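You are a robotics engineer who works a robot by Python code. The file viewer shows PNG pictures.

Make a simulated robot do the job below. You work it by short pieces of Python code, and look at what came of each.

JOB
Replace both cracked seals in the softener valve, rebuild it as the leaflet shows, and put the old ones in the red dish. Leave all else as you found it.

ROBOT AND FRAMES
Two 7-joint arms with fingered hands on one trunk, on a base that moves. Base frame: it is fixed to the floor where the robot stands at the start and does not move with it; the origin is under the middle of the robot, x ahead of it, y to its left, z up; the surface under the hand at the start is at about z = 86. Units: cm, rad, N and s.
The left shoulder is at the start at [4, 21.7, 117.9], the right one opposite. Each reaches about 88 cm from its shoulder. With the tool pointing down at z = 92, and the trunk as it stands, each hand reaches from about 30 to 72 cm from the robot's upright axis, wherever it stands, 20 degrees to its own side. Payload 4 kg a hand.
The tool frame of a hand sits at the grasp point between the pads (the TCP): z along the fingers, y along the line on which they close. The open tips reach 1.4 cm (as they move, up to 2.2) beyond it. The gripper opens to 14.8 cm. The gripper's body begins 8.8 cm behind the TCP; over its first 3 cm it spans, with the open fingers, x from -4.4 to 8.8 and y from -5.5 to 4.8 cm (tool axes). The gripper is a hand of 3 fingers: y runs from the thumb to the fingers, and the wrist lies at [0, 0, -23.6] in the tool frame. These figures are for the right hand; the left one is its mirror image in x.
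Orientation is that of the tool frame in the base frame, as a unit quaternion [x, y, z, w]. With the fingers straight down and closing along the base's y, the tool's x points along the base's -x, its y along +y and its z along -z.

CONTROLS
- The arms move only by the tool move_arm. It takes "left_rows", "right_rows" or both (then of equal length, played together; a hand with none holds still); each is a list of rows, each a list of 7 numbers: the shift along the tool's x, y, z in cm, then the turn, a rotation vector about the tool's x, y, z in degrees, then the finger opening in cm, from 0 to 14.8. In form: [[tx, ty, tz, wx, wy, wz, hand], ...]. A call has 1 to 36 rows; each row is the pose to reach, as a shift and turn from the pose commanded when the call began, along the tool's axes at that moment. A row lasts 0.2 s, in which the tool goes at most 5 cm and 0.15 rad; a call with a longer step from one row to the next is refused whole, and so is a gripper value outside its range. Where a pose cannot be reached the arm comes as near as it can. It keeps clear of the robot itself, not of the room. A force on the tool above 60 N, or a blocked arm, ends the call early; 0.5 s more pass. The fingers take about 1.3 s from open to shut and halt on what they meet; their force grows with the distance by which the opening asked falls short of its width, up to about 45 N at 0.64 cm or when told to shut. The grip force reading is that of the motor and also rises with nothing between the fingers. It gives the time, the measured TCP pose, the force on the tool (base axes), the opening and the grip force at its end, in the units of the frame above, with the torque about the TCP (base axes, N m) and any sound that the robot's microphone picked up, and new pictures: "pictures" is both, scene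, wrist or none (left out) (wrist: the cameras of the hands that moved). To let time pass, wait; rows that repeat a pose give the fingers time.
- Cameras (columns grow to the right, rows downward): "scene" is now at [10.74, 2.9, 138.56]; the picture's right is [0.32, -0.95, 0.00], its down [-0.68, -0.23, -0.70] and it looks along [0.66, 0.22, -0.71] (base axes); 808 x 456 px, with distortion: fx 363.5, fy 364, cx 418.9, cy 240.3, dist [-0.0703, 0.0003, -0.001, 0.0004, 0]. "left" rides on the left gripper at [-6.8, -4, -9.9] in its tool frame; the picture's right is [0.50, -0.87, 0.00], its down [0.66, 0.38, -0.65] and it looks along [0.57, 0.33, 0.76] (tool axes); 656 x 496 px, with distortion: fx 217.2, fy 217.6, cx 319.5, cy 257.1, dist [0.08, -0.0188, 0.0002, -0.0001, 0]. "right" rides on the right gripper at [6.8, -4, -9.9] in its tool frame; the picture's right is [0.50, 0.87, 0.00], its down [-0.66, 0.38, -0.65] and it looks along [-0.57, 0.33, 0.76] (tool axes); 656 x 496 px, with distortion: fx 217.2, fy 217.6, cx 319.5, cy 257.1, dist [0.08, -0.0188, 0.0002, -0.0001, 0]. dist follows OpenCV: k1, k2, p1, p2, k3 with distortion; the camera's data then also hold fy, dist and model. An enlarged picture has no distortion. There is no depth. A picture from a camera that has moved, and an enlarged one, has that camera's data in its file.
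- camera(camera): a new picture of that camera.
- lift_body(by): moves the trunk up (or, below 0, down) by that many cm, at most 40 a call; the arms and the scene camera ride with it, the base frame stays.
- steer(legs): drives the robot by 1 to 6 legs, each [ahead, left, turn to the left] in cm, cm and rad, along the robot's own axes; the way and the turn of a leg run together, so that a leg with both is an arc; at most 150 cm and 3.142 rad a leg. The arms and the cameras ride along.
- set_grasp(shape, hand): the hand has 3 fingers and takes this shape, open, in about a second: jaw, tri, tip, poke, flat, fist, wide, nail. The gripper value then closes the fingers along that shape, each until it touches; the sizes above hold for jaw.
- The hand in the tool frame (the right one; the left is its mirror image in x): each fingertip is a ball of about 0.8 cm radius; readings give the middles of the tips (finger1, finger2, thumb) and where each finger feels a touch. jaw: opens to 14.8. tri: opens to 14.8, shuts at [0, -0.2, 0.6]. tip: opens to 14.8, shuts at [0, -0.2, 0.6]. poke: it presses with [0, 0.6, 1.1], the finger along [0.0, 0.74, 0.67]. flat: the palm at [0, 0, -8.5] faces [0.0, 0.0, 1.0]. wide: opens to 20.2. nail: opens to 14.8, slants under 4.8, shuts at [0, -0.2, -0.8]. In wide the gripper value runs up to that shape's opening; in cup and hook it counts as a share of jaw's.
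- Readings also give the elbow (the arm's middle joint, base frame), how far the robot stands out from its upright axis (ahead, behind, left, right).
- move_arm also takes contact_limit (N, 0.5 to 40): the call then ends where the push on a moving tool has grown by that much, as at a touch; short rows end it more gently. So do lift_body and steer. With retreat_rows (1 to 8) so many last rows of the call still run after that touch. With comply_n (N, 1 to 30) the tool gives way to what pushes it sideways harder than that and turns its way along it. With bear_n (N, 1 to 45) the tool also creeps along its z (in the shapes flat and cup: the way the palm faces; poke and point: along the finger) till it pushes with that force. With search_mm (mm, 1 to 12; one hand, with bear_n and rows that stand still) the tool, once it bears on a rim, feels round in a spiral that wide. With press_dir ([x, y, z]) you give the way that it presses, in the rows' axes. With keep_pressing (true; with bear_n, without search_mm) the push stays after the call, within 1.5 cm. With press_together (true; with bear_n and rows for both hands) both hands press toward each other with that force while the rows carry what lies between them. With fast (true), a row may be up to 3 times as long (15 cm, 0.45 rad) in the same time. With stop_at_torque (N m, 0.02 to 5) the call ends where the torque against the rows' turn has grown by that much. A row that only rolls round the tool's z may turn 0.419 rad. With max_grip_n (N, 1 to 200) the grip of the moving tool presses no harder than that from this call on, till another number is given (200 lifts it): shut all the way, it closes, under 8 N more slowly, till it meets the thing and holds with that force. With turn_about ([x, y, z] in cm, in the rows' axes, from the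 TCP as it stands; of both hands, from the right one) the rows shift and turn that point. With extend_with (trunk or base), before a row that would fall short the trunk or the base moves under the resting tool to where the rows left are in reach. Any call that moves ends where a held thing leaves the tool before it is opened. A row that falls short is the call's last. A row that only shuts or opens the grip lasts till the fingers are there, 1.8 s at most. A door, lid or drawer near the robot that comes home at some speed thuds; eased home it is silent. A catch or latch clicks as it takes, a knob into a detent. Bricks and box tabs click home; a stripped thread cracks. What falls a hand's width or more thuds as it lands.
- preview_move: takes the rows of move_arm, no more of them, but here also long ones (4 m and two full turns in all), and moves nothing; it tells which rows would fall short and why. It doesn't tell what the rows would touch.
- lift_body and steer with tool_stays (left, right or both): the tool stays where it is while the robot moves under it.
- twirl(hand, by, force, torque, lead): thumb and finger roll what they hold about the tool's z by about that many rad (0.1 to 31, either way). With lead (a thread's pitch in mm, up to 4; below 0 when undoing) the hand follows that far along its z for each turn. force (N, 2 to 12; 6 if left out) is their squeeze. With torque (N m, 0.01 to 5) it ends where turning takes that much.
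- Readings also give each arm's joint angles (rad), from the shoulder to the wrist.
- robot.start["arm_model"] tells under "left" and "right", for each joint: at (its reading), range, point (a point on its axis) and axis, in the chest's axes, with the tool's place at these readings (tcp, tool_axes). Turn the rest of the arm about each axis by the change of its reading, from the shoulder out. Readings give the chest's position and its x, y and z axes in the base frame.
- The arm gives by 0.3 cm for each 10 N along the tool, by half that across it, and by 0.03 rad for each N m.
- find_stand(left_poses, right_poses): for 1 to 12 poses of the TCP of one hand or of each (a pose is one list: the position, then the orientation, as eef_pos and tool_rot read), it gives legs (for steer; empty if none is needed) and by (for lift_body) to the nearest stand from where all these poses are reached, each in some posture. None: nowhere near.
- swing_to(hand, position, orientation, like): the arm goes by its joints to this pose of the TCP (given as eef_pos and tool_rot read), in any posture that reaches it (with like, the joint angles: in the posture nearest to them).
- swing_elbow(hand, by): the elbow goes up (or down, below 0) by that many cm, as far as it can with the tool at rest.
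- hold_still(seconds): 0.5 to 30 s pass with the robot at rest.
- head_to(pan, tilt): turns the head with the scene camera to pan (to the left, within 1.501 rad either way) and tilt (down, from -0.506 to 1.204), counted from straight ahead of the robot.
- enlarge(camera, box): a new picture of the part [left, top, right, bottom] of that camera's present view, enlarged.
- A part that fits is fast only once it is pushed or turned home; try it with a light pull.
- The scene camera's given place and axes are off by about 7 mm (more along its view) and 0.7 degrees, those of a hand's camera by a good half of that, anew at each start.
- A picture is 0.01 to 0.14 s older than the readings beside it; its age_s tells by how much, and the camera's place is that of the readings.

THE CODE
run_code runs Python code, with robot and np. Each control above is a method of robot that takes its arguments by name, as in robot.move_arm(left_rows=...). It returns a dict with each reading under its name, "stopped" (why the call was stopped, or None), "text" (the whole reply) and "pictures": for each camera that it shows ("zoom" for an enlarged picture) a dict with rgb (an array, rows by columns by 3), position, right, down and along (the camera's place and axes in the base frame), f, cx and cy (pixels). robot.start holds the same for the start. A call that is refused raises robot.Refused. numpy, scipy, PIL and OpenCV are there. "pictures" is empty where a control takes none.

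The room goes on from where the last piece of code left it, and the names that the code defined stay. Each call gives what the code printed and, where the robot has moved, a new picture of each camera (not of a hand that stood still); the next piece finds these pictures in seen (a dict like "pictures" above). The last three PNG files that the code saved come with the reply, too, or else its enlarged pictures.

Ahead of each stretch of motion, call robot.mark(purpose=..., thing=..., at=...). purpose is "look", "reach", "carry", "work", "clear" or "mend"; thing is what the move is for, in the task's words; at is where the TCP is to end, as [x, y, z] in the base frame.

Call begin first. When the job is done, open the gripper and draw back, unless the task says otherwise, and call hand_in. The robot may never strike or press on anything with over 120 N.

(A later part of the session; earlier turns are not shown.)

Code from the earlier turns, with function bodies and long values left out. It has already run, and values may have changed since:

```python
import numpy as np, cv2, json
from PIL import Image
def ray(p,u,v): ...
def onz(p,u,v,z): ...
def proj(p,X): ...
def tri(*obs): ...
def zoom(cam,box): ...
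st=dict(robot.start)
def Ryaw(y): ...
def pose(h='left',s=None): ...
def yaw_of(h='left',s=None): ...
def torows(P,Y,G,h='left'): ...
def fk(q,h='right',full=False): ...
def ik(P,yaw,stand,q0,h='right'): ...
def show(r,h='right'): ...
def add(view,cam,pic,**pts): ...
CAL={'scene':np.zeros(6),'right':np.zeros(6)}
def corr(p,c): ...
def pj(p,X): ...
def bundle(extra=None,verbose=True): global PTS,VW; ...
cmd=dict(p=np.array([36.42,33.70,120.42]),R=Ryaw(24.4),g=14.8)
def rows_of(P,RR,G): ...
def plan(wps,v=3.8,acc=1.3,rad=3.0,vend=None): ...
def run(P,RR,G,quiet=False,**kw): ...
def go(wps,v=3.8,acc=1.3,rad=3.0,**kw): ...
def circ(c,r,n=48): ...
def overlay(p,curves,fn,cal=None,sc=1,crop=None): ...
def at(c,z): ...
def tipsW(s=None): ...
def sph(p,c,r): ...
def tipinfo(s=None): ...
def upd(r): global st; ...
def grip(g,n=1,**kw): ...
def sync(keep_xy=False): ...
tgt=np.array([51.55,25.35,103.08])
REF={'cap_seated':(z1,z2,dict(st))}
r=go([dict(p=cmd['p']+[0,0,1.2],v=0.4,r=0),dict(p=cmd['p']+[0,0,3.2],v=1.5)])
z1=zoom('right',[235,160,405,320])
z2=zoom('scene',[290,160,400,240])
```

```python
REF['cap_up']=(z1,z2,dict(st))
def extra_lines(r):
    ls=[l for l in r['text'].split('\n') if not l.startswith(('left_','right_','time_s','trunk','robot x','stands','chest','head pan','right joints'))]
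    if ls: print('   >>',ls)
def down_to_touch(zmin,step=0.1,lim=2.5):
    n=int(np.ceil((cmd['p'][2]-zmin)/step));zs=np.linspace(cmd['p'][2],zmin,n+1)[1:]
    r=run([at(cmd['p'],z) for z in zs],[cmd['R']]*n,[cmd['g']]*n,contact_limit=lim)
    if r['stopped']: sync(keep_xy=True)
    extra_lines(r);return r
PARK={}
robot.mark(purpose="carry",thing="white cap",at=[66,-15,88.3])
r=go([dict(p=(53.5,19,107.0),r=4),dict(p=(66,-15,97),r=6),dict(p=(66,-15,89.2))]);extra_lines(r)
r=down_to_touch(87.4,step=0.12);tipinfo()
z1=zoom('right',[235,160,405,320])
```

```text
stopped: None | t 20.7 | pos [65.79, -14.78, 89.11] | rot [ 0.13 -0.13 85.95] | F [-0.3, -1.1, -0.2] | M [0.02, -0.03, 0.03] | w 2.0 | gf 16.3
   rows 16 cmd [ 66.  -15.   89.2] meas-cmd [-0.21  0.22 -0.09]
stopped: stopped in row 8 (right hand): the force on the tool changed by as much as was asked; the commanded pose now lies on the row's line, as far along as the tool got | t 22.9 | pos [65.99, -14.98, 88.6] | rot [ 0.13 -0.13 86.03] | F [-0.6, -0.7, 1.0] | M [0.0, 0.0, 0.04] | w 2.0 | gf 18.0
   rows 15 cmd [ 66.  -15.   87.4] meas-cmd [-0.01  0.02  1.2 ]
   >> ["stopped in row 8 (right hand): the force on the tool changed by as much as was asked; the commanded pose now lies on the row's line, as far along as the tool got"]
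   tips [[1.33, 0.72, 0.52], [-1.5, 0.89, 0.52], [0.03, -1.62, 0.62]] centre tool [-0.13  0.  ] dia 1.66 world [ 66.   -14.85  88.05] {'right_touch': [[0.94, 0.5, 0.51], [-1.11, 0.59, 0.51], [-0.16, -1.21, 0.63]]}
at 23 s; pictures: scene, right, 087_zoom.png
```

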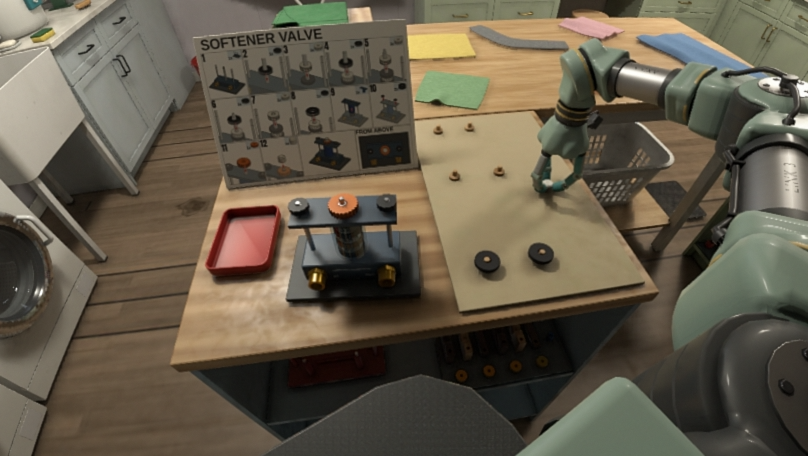

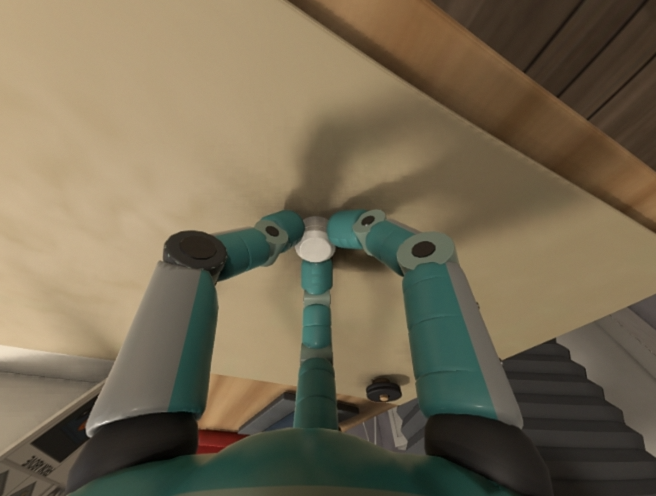

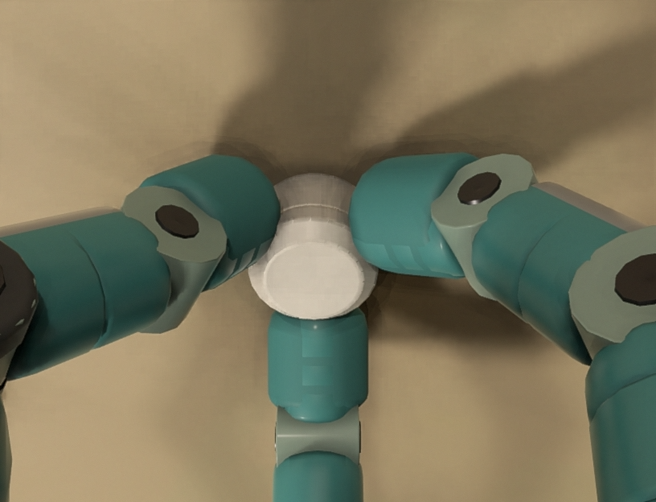

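```python
PARK['cap']=cmd['p'].copy()
STEM=np.array([51.50,25.42,0]);ZMAT=86.7
def release(g,up=2.5):
    r=grip(g,quiet=True);return r
def hop(dest,g,zc,vslow=0.6,zs=1.5,R=None,lift_r=3,g0=None,**kw):
    """rise straight, arc over at height zc, come straight down to dest"""
    p=cmd['p'];dest=np.array(dest,float);R=R or cmd['R']
    w=[dict(p=at(p,zc),r=lift_r if np.isscalar(lift_r) else 3,g=cmd['g'] if g0 is None else g0),dict(p=at(dest,zc),r=lift_r,g=g,R=R),dict(p=dest+[0,0,zs],r=0),dict(p=dest,v=vslow)]
    return go(w,**kw)
robot.mark(purpose="clear",thing="white cap",at=[66,-15,93])
r=grip(3.6,quiet=True)
robot.mark(purpose="reach",thing="orange gear",at=[51.5,25.42,101.7])
r=go([dict(p=(66,-15,97),r=5),dict(p=(54,17,107.5),r=6,g=5.6),dict(p=at(STEM,107.0),r=2.5),dict(p=at(STEM,103.0))])
r=go([dict(p=at(STEM,101.7),v=0.3)],contact_limit=3);extra_lines(r)
if r['stopped']: sync(True)
z1=zoom('right',[235,160,405,320]);z2=zoom('scene',[290,160,400,240])
```

```text
stopped: None | t 29.0 | pos [51.32, 25.43, 103.07] | rot [-0.13 -0.13 86.03] | F [-0.5, -0.3, 0.8] | M [0.03, 0.05, 0.0] | w 5.44 | gf 0.1
   rows 18 cmd [ 51.5   25.42 103.  ] meas-cmd [-0.18  0.01  0.07]
stopped: None | t 30.5 | pos [51.41, 25.44, 101.82] | rot [-0.13 -0.13 86.03] | F [-0.2, -0.4, -0.1] | M [-0.04, -0.01, -0.02] | w 5.44 | gf 0.1
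   rows 5 cmd [ 51.5   25.42 101.7 ] meas-cmd [-0.09  0.02  0.12]
at 30 s; pictures: scene, right, 092_zoom.png, 093_zoom.png
```

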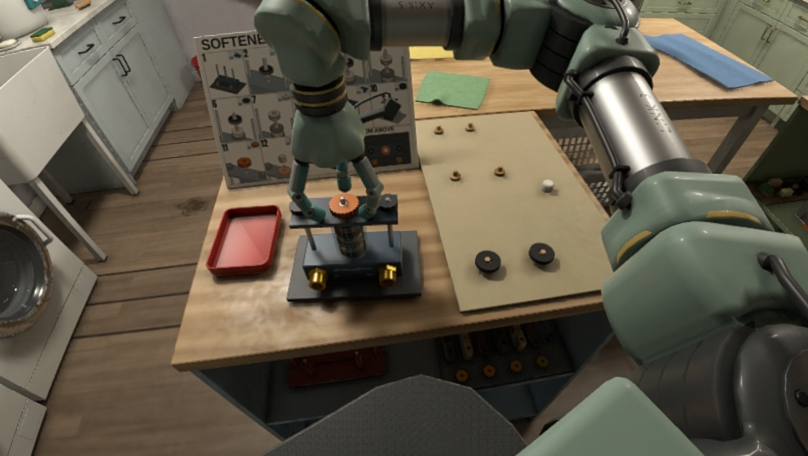

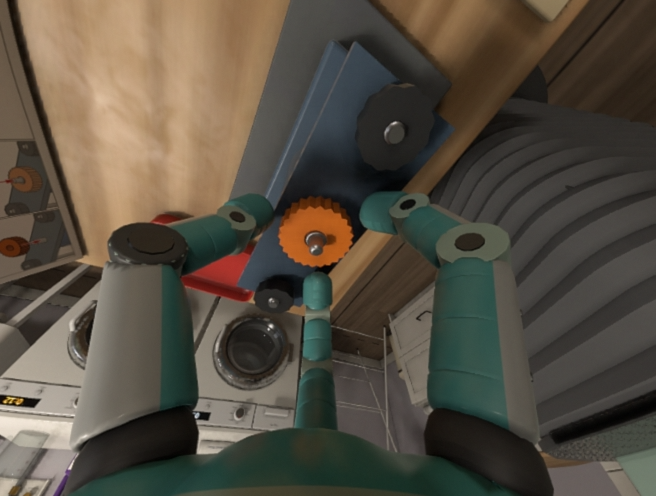

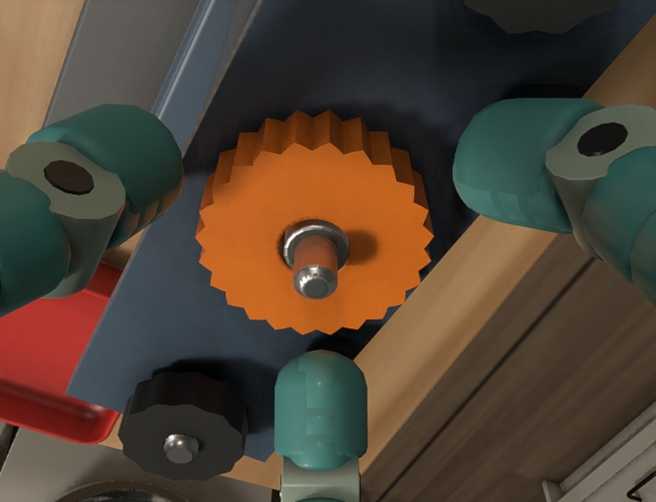

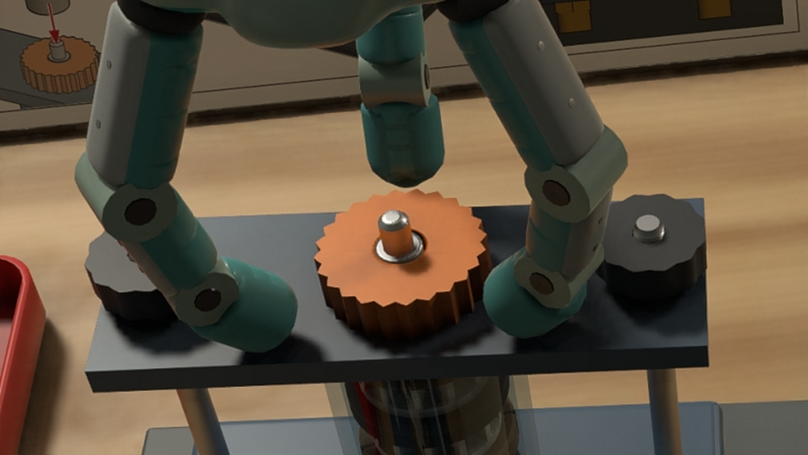

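```python
REF['gear_open']=(z1,z2,dict(st))
p=cmd['p']+[0.03,0,-0.1]
r=run([p,p],[cmd['R']]*2,[5.2,0],max_grip_n=10);tipinfo();extra_lines(r)
z1=zoom('right',[235,160,405,320]);REF['gear_seated']=(z1,None,dict(st),cmd['p'].copy())
if 3.6<r['right_grip_width']<4.8:
    robot.mark(purpose="carry",thing="orange gear",at=[66,-1.5,88.4])
    r=go([dict(p=cmd['p']+[0,0,1.4],v=0.6,r=0),dict(p=cmd['p']+[0,0,3.4],v=1.5)]);tipinfo();extra_lines(r)
    z1=zoom('right',[235,160,405,320]);z2=zoom('scene',[290,160,400,240])
```

```text
stopped: None | t 31.8 | pos [51.42, 25.48, 101.63] | rot [-0.13 -0.13 86.03] | F [-0.4, 0.2, -0.7] | M [-0.01, 0.0, -0.01] | w 3.79 | gf 6.7
   rows 2 cmd [ 51.53  25.42 101.6 ] meas-cmd [-0.11  0.06  0.03]
   tips [[2.35, 1.38, 0.65], [-2.29, 1.33, 0.59], [0.05, -2.65, 0.61]] centre tool [0.04 0.02] dia 3.75 world [ 51.39  25.44 101.01] {'right_touch': [[2.0, 1.07, 0.61], [-1.79, 0.93, 0.55], [0.09, -2.21, 0.63]]}
stopped: None | t 33.4 | pos [51.57, 25.52, 105.02] | rot [-0.13 -0.13 86.03] | F [-0.2, 0.0, 0.4] | M [0.01, 0.01, -0.02] | w 3.87 | gf 6.2
   rows 5 cmd [ 51.53  25.42 105.  ] meas-cmd [0.04 0.1  0.02]
   tips [[2.35, 1.38, 0.65], [-2.29, 1.33, 0.59], [0.05, -2.65, 0.61]] centre tool [0.04 0.02] dia 3.75 world [ 51.54  25.48 104.4 ] {'right_touch': [[2.01, 1.03, 0.61], [-1.67, 0.97, 0.53], [0.09, -2.23, 0.65]]}
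at 33 s; pictures: scene, right, 096_zoom.png, 098_zoom.png, 099_zoom.png
```

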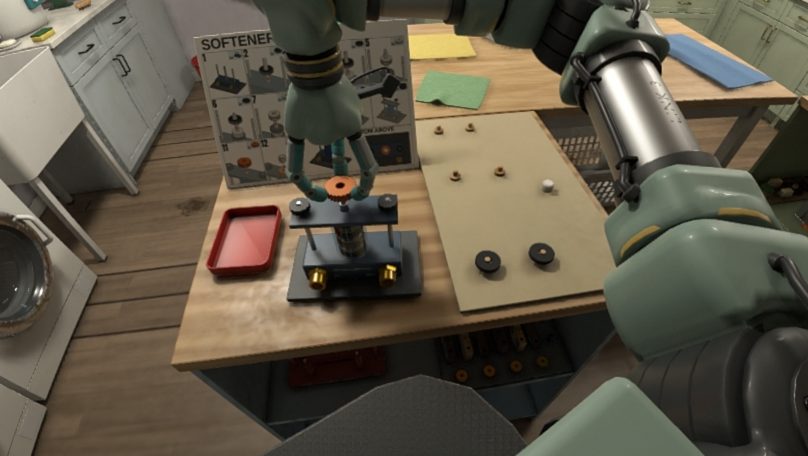

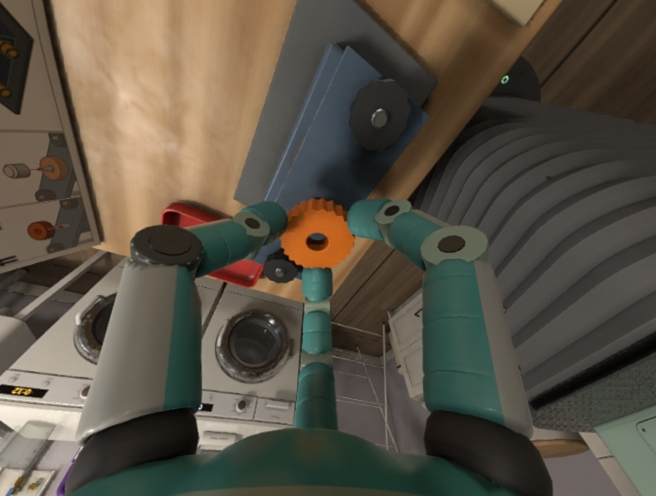

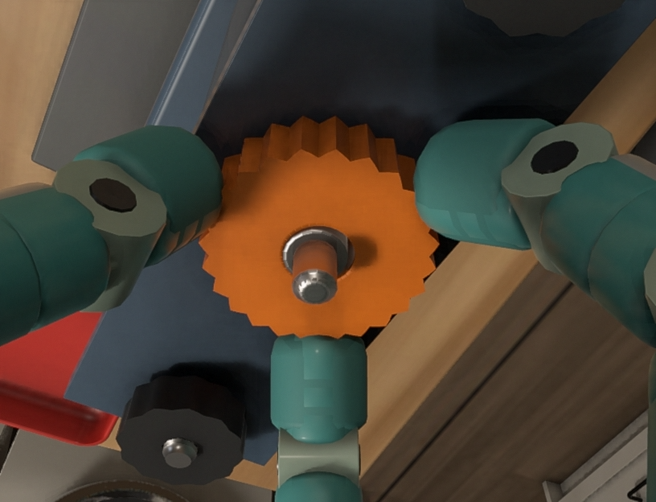

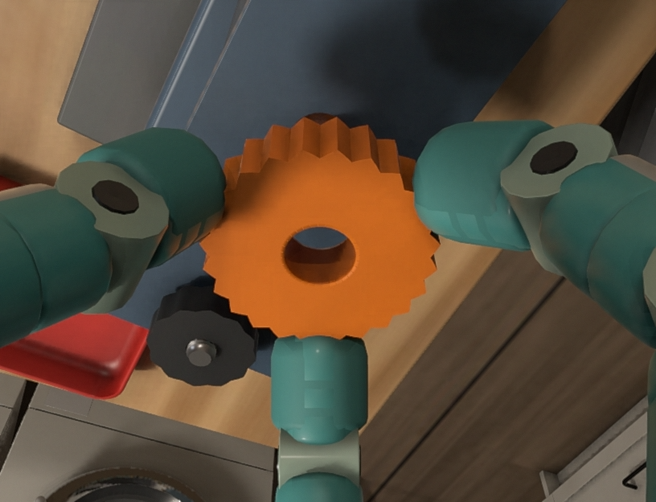

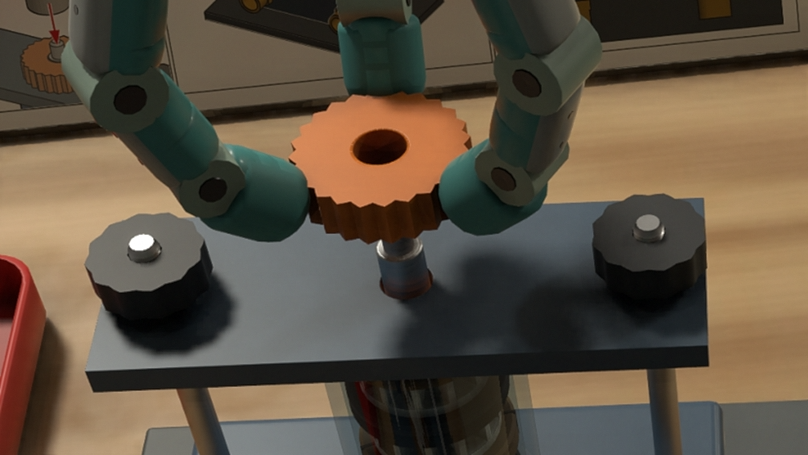

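```python
REF['gear_up']=(z1,z2,dict(st),cmd['p'].copy())
r=go([dict(p=at(cmd['p'],107.3),r=2),dict(p=(55,17,107),r=4),dict(p=(66,-1.5,97),r=6),dict(p=(66,-1.5,88.8))]);extra_lines(r)
r=down_to_touch(87.9,step=0.1);tipinfo()
PARK['gear']=cmd['p'].copy()
if r['stopped']:
    robot.mark(purpose="clear",thing="orange gear",at=[66,-1.5,93])
    r=grip(5.4,quiet=True)
    NR=STEM+ (PTS['studR']-PTS['cap'])*[1,1,0]; NL=STEM+(PTS['studL']-PTS['cap'])*[1,1,0];print(NR,NL)
    robot.mark(purpose="reach",thing="right nut",at=list(at(NR,101.6)))
    r=go([dict(p=(66,-1.5,97),r=5),dict(p=(55,13,106.5),r=5,g=4.2),dict(p=at(NR,106),r=2),dict(p=at(NR,103.0),v=2)])
    z1=zoom('right',[235,160,405,320]);z2=zoom('scene',[290,160,430,250])
```

```text
stopped: None | t 37.4 | pos [65.66, -1.47, 88.74] | rot [ 0.    0.   86.03] | F [-1.0, 0.7, 0.6] | M [-0.02, 0.0, -0.01] | w 3.88 | gf 9.2
   rows 14 cmd [66.  -1.5 88.8] meas-cmd [-0.34  0.03 -0.06]
stopped: stopped in row 8 (right hand): the force on the tool changed by as much as was asked; the commanded pose now lies on the row's line, as far along as the tool got | t 39.4 | pos [66.02, -1.36, 88.44] | rot [ 0.    0.   86.03] | F [-0.3, 0.2, 0.1] | M [0.03, 0.0, -0.01] | w 3.92 | gf 9.8
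   rows 9 cmd [66.  -1.5 87.9] meas-cmd [0.02 0.14 0.54]
   >> ["stopped in row 8 (right hand): the force on the tool changed by as much as was asked; the commanded pose now lies on the row's line, as far along as the tool got"]
   tips [[2.39, 1.33, 0.56], [-2.25, 1.19, 0.6], [0.05, -2.65, 0.61]] centre tool [ 0.11 -0.01] dia 3.69 world [66.02 -1.47 87.85] {'right_touch': [[1.98, 0.99, 0.61], [-1.84, 0.94, 0.59], [0.16, -2.22, 0.56]]}
[51.02 19.03  0.  ] [51.98 31.84  0.  ]
stopped: None | t 44.5 | pos [50.89, 19.04, 103.0] | rot [ 0.    0.   86.03] | F [0.6, -0.6, 0.1] | M [-0.01, -0.01, -0.01] | w 4.06 | gf 0.1
   rows 13 cmd [ 51.02  19.03 103.  ] meas-cmd [-0.13  0.01  0.  ]
at 45 s; pictures: scene, right, 105_zoom.png, 106_zoom.png
```

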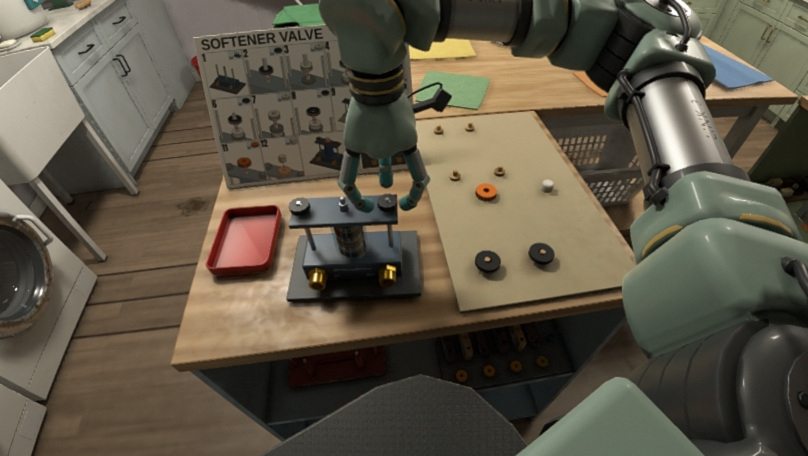

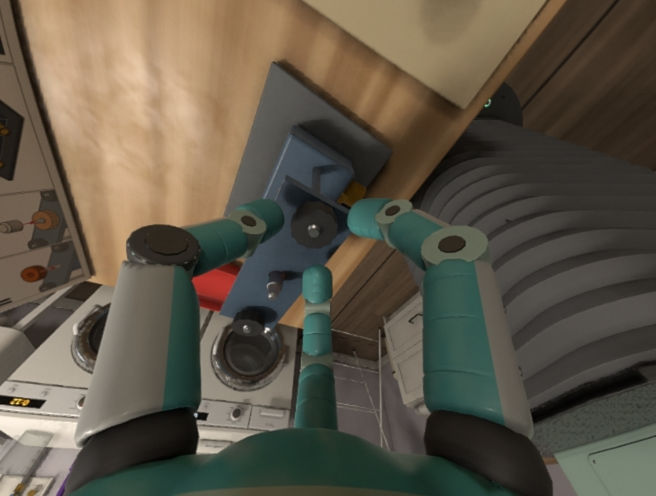

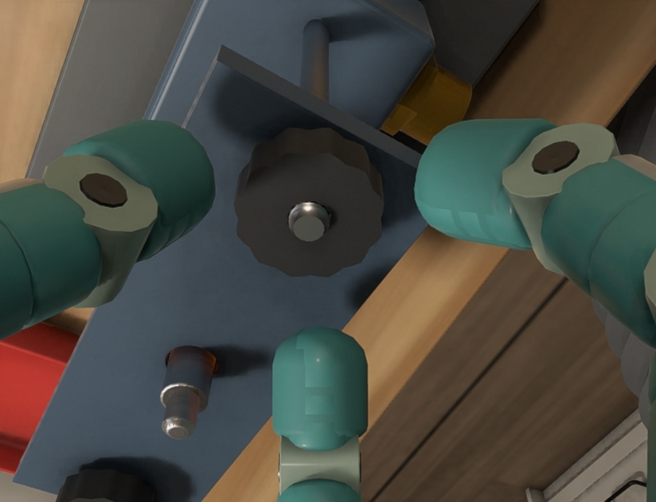

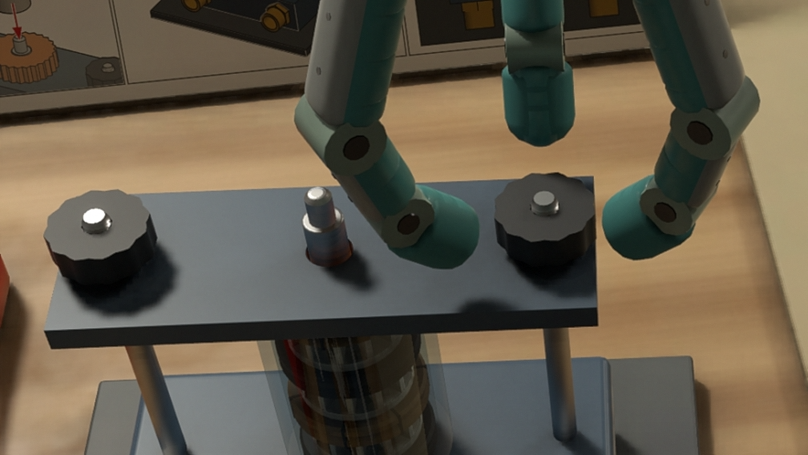

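```python
REF['nutR_above']=(z1,z2,dict(st),cmd['p'].copy())
def intool(p,s):
    """the picture's camera in the tool frame (nominal mount)"""
    pp,RR_=pose('right',s);q=dict(p)
    q['position']=RR_.inv().apply(np.array(p['position'])-pp)
    for k in ('right','down','along'): q[k]=RR_.inv().apply(p[k])
    return q
for k in ('gear_up','gear_open','cap_up','nutR_above'):
    q=intool(REF[k][0],REF[k][2]);print(k,q['position'],np.round([q['right'],q['down'],q['along']],4).tolist(),q['f'],q['cx'],q['cy'])
qs=[intool(REF[k][0],REF[k][2]) for k in ('gear_up','gear_open','cap_up','nutR_above','cap_seated','gear_seated')]
MOUNT={k:np.mean([q[k] for q in qs],0) for k in ('position','right','down','along')}
def TP(p):
    q=dict(p);q.update(MOUNT);return corr(q,CAL['right'])
add('r4','right',REF['nutR_above'][0],studR=(308,226),stem=(176,432),plFR=(218,60))
add('r5','right',REF['gear_open'][0],stem=(315,287),studL=(179,449),plFL=(68,393))
add('r6','right',REF['gear_seated'][0],stem=(314,292),studL=(177,454),plFL=(66,398))
add('r7','right',REF['gear_up'][0],studL=(199,354))
add('r8','right',REF['cap_up'][0],stem=(316,165),studL=(203,325))
add('s2','scene',REF['gear_open'][1],stem=(391,217))
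add('s4','scene',REF['nutR_above'][1],stem=(316,193),studR=(544,198),studL=(94,216),plNL=(44,332),plNR=(597,309),plFR=(594,177))
def extra(P,C,V):
    q=dict(REF['gear_up'][0]);q.update(MOUNT);q=corr(q,C['right'])
    res=list((onz(q,319,256,0.42)[:2]-[0.03,0.02])/0.04)
    res+=[(P['plNR'][2]-100.0)/0.12,(P['plFL'][2]-P['plNR'][2])/0.03]+list((P['stem']-P['cap'])[:2]/0.05)
    return res
bundle(extra)
print('stud in tool',onz(TP(z1),308,226,103.0-PTS['studR'][2]))
print('stem in tool (gear seated)',onz(TP(z1),314,292,101.63-PTS['stem'][2]))
print('cap in tool',onz(TP(z1),315,280,103.1-PTS['cap'][2]))
```

```text
gear_up [ 7.01 -4.05 -9.88] [[0.5008, 0.8656, -0.0049], [-0.6547, 0.375, -0.6562], [-0.5661, 0.3319, 0.7545]] 690.2 326.4 303.4
gear_open [ 6.81 -4.03 -9.96] [[0.5003, 0.8659, -0.0027], [-0.6554, 0.3767, -0.6546], [-0.5658, 0.3292, 0.7559]] 690.2 326.4 303.4
cap_up [ 6.89 -4.03 -9.9 ] [[0.5002, 0.8658, -0.0004], [-0.6553, 0.3782, -0.654], [-0.5661, 0.3274, 0.7565]] 690.2 326.4 303.4
nutR_above [ 6.83 -3.98 -9.8 ] [[0.5013, 0.8652, 0.0], [-0.6545, 0.3793, -0.654], [-0.5658, 0.328, 0.7565]] 690.2 326.4 303.4
cost 25.014354441326105 max px 4.868360457871631
scene [ 0.61 -0.39  1.08] [-0.19  0.26  0.52] sd [0.19 0.2  0.19]
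right [0.2  0.12 0.13] [-0.11 -0.02 -0.05] sd [0.06 0.05 0.15]
bFL [59.24 35.87 87.22] sd [0.19 0.19 0.31]
bFR [57.62 13.98 87.17] sd [0.17 0.13 0.16]
bNL [45.4  36.77 87.17] sd [0.13 0.13 0.16]
bNR [43.83 15.05 87.17] sd [0.1  0.1  0.15]
cap [ 51.58  25.43 103.02] sd [0.07 0.09 0.12]
newL [48.07  3.09 88.72] sd [0.15 0.11 0.23]
newR [48.35 -6.97 88.72] sd [0.16 0.13 0.23]
peg1 [72.02  3.8  88.75] sd [0.3  0.15 0.28]
peg2 [72.31 -6.22 88.74] sd [0.32 0.17 0.28]
peg3 [90.01  4.3  88.75] sd [0.42 0.2  0.28]
plFL [ 54.86  33.16 100.02] sd [0.09 0.13 0.1 ]
plFR [ 53.76  17.44 100.01] sd [0.07 0.09 0.1 ]
plNL [ 49.36  33.44 100.02] sd [0.09 0.09 0.1 ]
plNR [ 48.16  17.86 100.02] sd [0.08 0.09 0.1 ]
stem [ 51.55  25.47 102.35] sd [0.06 0.09 0.11]
studL [ 52.07  31.84 101.74] sd [0.07 0.09 0.1 ]
studR [ 51.11  19.03 101.74] sd [0.07 0.09 0.1 ]
stud in tool [ 0.01 -0.22  1.26]
stem in tool (gear seated) [ 0.07 -0.09 -0.72]
cap in tool [-0.26  0.1   0.08]
at 45 s; pictures: none, as the robot has not moved
```

```python
MOUNT['position']=np.array([6.83,-4.01,-9.89])
NR=np.array([51.10,19.04,0]);NL=np.array([52.05,31.84,0]);STEM=np.array([51.53,25.45,0])
r=go([dict(p=at(NR,101.62),v=0.4)],contact_limit=3);extra_lines(r)
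za=zoom('right',[235,160,405,320]);zb=zoom('scene',[350,175,430,235]);REF['nutR_open']=(za,zb,dict(st),cmd['p'].copy())
robot.mark(purpose="work",thing="right nut",at=list(at(NR,101.8)))
r=upd(robot.twirl(hand='right',by=-6.28,lead=-2.0,force=8));print(r['text'])
z1=zoom('right',[235,160,405,320]);z2=zoom('scene',[350,175,430,235])
Image.fromarray(np.vstack([zb['rgb'],z2['rgb']])).save('a.png');Image.fromarray(np.hstack([za['rgb'],z1['rgb']])).save('b.png')
```

```text
stopped: None | t 45.8 | pos [50.96, 19.08, 101.5] | rot [ 0.    0.   86.03] | F [-0.2, -0.3, 0.3] | M [-0.01, 0.03, 0.0] | w 4.06 | gf 0.0
   rows 4 cmd [ 51.1   19.04 101.62] meas-cmd [-0.14  0.04 -0.12]
time_s: 69.5
left_eef_pos: [20.45, 66.24, 120.75]
left_tool_rot: [-0.213, 0.977, 0.0, -0.001]
left_ft_force: [-0.1, 0.7, -0.9]
left_mean force: [-0.07, -0.12, 0.08]
left_moment: [0.01, -0.01, -0.02]
left_grip_width: 14.77
left_grip_force: 0.1
left_shape: jaw
left_fingertips: [[-7.1, 4.1, 0.63], [7.16, 4.18, 0.59], [0.05, -8.27, 0.65]]
left_joint angles: [-0.166, 2.407, 0.419, 1.859, -1.292, 1.778, -1.62]
left_elbow: [-7.88, 66.05, 144.9]
right_eef_pos: [51.02, 18.98, 101.76]
right_tool_rot: [0.733, 0.68, -0.005, 0.001]
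right_ft_force: [0.6, -0.3, 0.7]
right_mean force: [0.16, 0.07, -0.26]
right_moment: [0.02, -0.01, -0.01]
right_grip_width: 3.32
right_grip_force: 0.2
right_shape: tip
right_fingertips: [[2.13, 1.26, 0.58], [-2.15, 1.21, 0.61], [0.05, -2.46, 0.56]]
right_joint angles: [1.958, 0.789, -1.862, 1.944, -1.869, 1.772, -2.087]
right_elbow: [46.72, -8.68, 127.41]
trunk travel left (down, up): [-35.0, 15.6]
robot x, y, heading: [0.76, 20.57, 0.426]
stands out: [51.5, 27.6, 53.3, 52.7]
chest position: [0.92, 20.63, 117.78]
chest axes: [[0.9096, 0.4154, -0.0036], [-0.4154, 0.9096, -0.0002], [0.0032, 0.0017, 1.0]]
head pan, tilt: [-0.55, 0.85]
fingers rolled: -6.283
strokes: 3
at 70 s; pictures: scene, right, a.png, b.png
```

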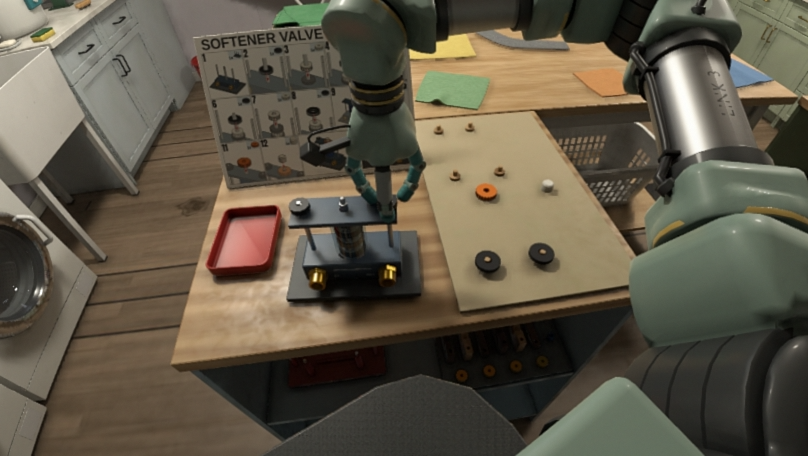

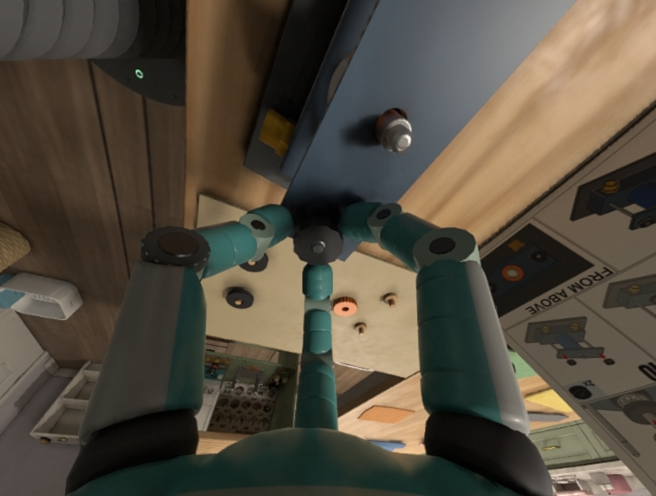

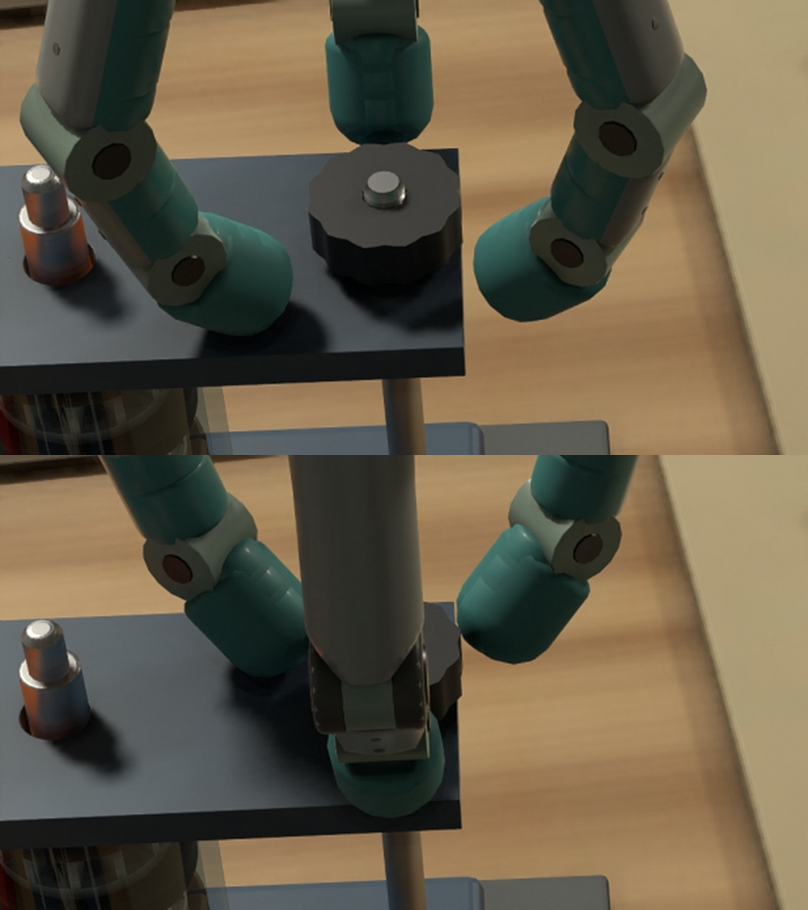

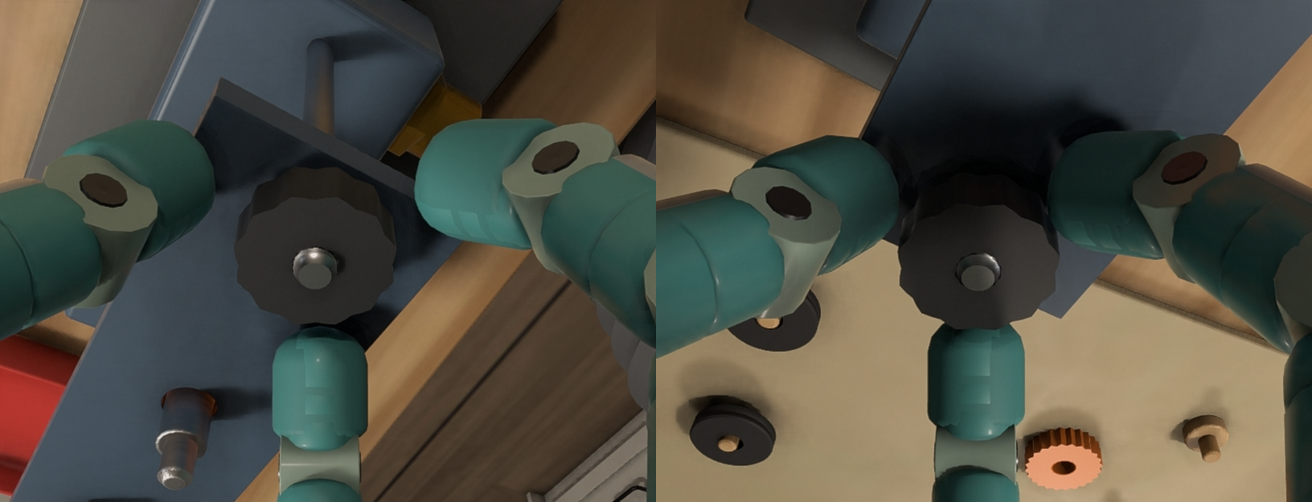

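```python
REF['nutR_1turn']=(z1,z2,dict(st))
zc=zoom('right',[285,205,355,275])
def crop(p,box,sc):
    return np.array(Image.fromarray(p['rgb']).crop(box).resize(((box[2]-box[0])*sc,(box[3]-box[1])*sc),Image.BICUBIC))
g=lambda a:(255*(a/255.)**0.6).astype(np.uint8)
Image.fromarray(g(np.hstack([crop(za,(220,150,420,350),4),crop(z1,(220,150,420,350),4)]))).save('a.png')
Image.fromarray(g(zc['rgb'])).save('b.png')
print(yaw_of('right'))
```

```text
[ -0.64  -0.13 -94.3 ]
at 70 s; pictures: a.png, b.png
```

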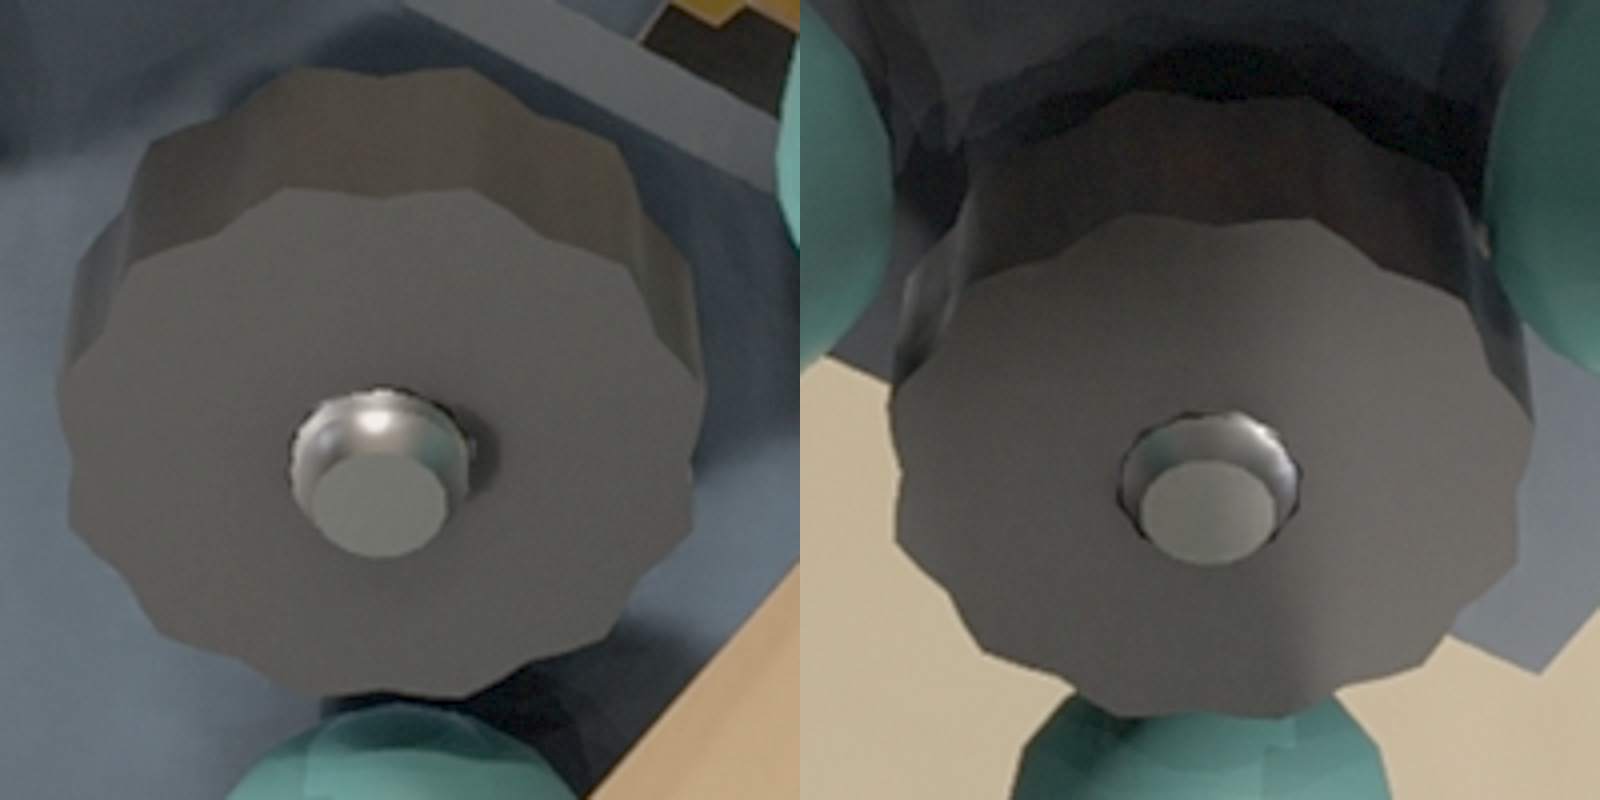

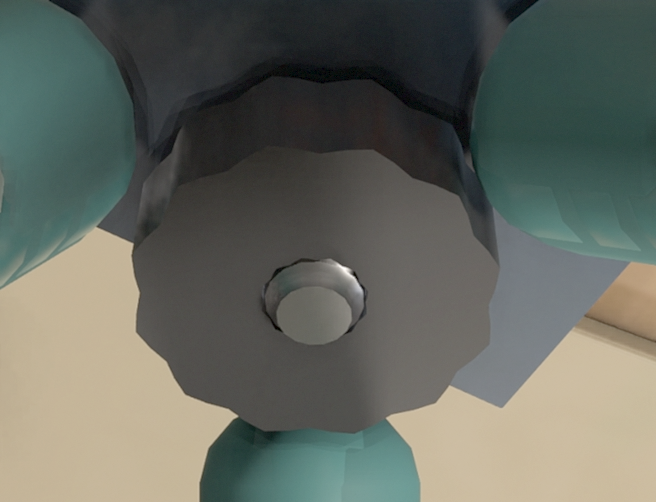

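```python
add('r9','right',za,studR=(315,276),stem=(174,481))
add('r10','right',z1,studR=(322,278))
bundle(extra,verbose=False);print(CAL['right'][:3],PTS['studR'],PTS['stem'],PTS['studL'])
print('stud in tool',onz(TP(za),315,276,101.55-PTS['studR'][2]),onz(TP(z1),322,278,101.78-PTS['studR'][2]))
cmd.update(p=at(NR,101.82),R=Ryaw(266.0),g=3.35);cmd['yaw']=266.0
def ramp(a,b,step=23.0):
    d=b-a
    if abs(d)<1e-6: return []
    for n in range(1,60):
        w=np.minimum(np.minimum(np.arange(1,n+1),np.arange(n,0,-1))*0.45,1.0)
        if abs(d)/w.sum()*w.max()<=step: break
    return list(a+d*np.cumsum(w)/w.sum())
def roll(seq,quiet=False,**kw):
    """seq: (position, yaw in degrees (unwrapped), opening)"""
    Ri=cmd['R'].inv()
    rows=[[*map(float,Ri.apply(np.array(p)-cmd['p'])),0.,0.,float(-(y-cmd['yaw'])),float(g_)] for p,y,g_ in seq]
    r=upd(robot.move_arm(right_rows=rows,**kw))
    cmd.update(p=np.array(seq[-1][0],float),R=Ryaw(seq[-1][1]),g=float(seq[-1][2]),yaw=float(seq[-1][1]))
    if not quiet: show(r);print('   rows',len(rows),'cmd',cmd['p'],'meanF',r.get('right_mean force'),'j7',r['right_joint angles'][6]);extra_lines(r)
    return r
PITCH=0.125;Y0,Y1=-14.,306.
def undo_stroke(c,z,pull=0.12,y0=Y0,y1=Y1,gn=8):
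    seq=[];p0=cmd['p']
    if cmd['g']<3.3: seq.append((p0,cmd['yaw'],3.6))
    ys=ramp(cmd['yaw'],y0)
    seq+=[(p0+(at(c,z)-p0)*(i+1)/len(ys),y,3.6) for i,y in enumerate(ys)]
    seq.append((at(c,z),y0,0))
    ys=ramp(y0,y1);rise=PITCH*(y1-y0)/360
    seq+=[(at(c,z+(rise+pull)*(y-y0)/(y1-y0)),y,0) for y in ys]
    seq+=[seq[-1]]*min(2,36-len(seq))
    r=roll(seq,max_grip_n=gn)
    return r,z+rise
r,zn=undo_stroke(NR,101.62+0.13);tipinfo()
zc=zoom('right',[285,205,355,275]);Image.fromarray(g(zc['rgb'])).save('b.png')
```

```text
[ 0.22  0.06 -0.03] [ 51.11  18.93 101.84] [ 51.58  25.36 102.42] [ 52.11  31.74 101.83]
stud in tool [ 0.09 -0.09 -0.29] [-0.05  0.14 -0.06]
stopped: None | t 77.4 | pos [51.11, 19.04, 101.77] | rot [ -0.12   0.12 -54.  ] | F [-0.4, 1.2, -0.3] | M [-0.02, -0.02, -0.01] | w 2.51 | gf 8.0
   rows 33 cmd [ 51.1   19.04 101.98] meanF [-0.04, 0.74, -0.33] j7 -2.775
   tips [[1.79, 0.96, 0.59], [-1.81, 1.14, 0.57], [-0.04, -2.09, 0.65]] centre tool [-0.06 -0.  ] dia 2.58 world [ 51.14  18.99 101.17] {'right_touch': [[1.1, 0.8, 0.62], [-1.35, 0.73, 0.56], [-0.15, -1.4, 0.46]]}
at 77 s; pictures: scene, right, b.png
```

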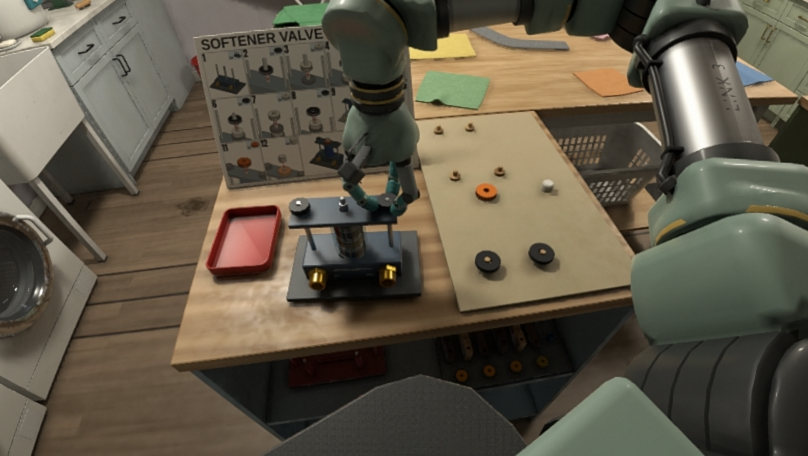

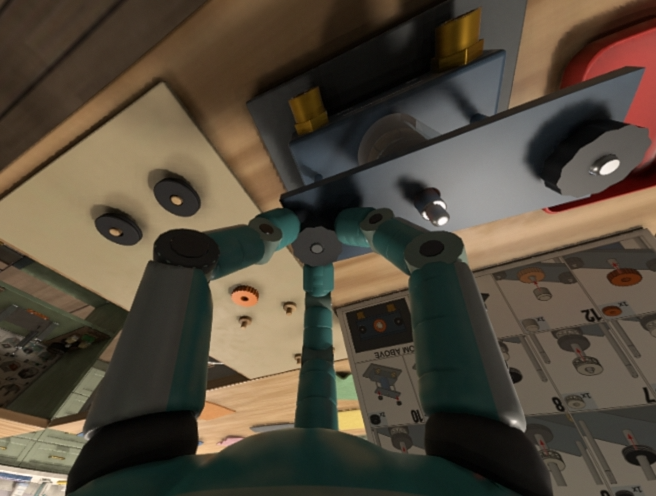

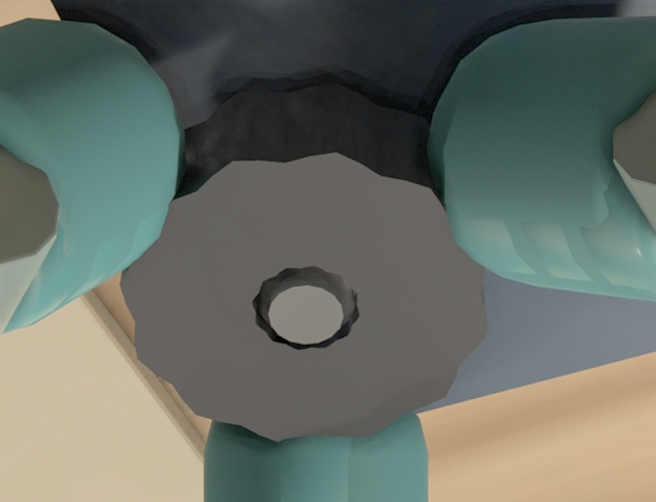

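```python
r,zn=undo_stroke(NR,zn+0.05,pull=0.3);tipinfo()
zc=zoom('right',[285,205,355,275]);Image.fromarray(g(zc['rgb'])).save('b.png')
```

```text
stopped: None | t 85.9 | pos [51.09, 19.09, 101.95] | rot [ -0.59   0.12 -53.9 ] | F [0.0, 0.7, -5.7] | M [0.02, 0.0, -0.03] | w 2.51 | gf 8.4
   rows 36 cmd [ 51.1   19.04 102.32] meanF [-0.77, 0.73, -5.65] j7 -2.786
   tips [[1.68, 0.91, 0.6], [-1.66, 0.98, 0.62], [0.03, -2.15, 0.56]] centre tool [-0.01 -0.15] dia 2.4 world [ 50.97  18.99 101.36] {'right_touch': [[1.3, 0.57, 0.6], [-1.3, 0.68, 0.57], [0.04, -1.57, 0.6]]}
at 86 s; pictures: scene, b.png
```

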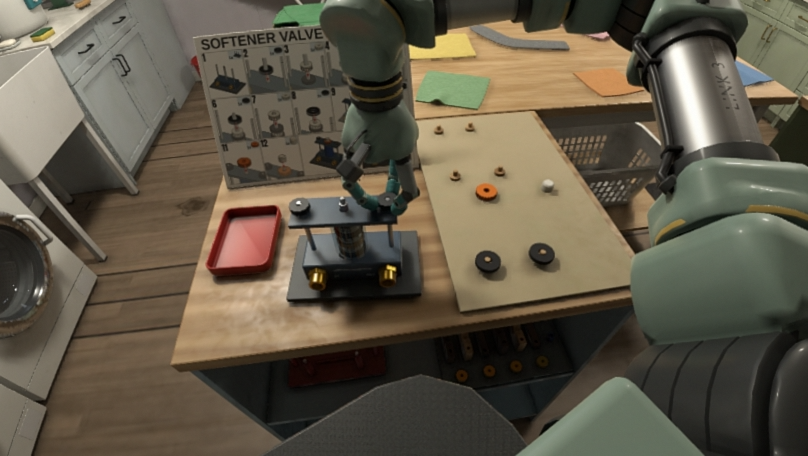

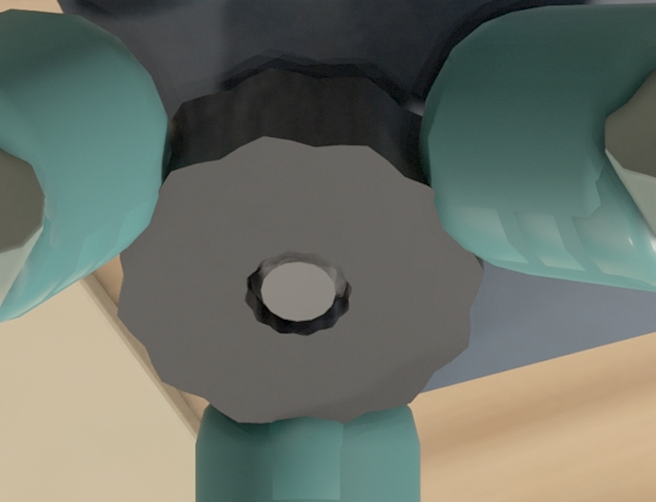

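```python
turnsR=1+2*320/360
for i in range(5):
    r,zn=undo_stroke(NR,zn,pull=0.27);turnsR+=320/360
    print('turns',turnsR)
    if r['stopped'] or r['right_mean force'][2]>-1.5: break
tipinfo()
zc=zoom('right',[285,205,355,275]);Image.fromarray(g(zc['rgb'])).save('b.png');z2=zoom('scene',[350,175,430,235]);Image.fromarray(g(z2['rgb'])).save('a.png')
```

```text
stopped: None | t 95.3 | pos [51.2, 18.88, 102.02] | rot [ -0.48   0.12 -54.1 ] | F [1.7, -1.7, -5.3] | M [0.0, -0.01, -0.03] | w 2.15 | gf 7.7
   rows 36 cmd [ 51.1   19.04 102.4 ] meanF [1.58, -2.02, -4.62] j7 -2.784
turns 3.6666666666666665
stopped: None | t 105.7 | pos [51.3, 18.96, 102.41] | rot [ -0.36   0.12 -54.1 ] | F [-1.6, -1.5, 0.0] | M [0.0, 0.02, 0.03] | w 2.4 | gf 8.0
   rows 36 cmd [ 51.1   19.04 102.51] meanF [-0.96, -1.58, 0.19] j7 -2.793
turns 4.555555555555555
   tips [[1.76, 1.0, 0.59], [-1.71, 0.9, 0.6], [-0.05, -2.05, 0.58]] centre tool [ 0.05 -0.05] dia 2.41 world [ 51.23  18.97 101.82] {'right_touch': [[1.4, 0.71, 0.55], [-1.12, 0.7, 0.56], [0.07, -1.52, 0.71]]}
at 106 s; pictures: scene, right, b.png, a.png
```

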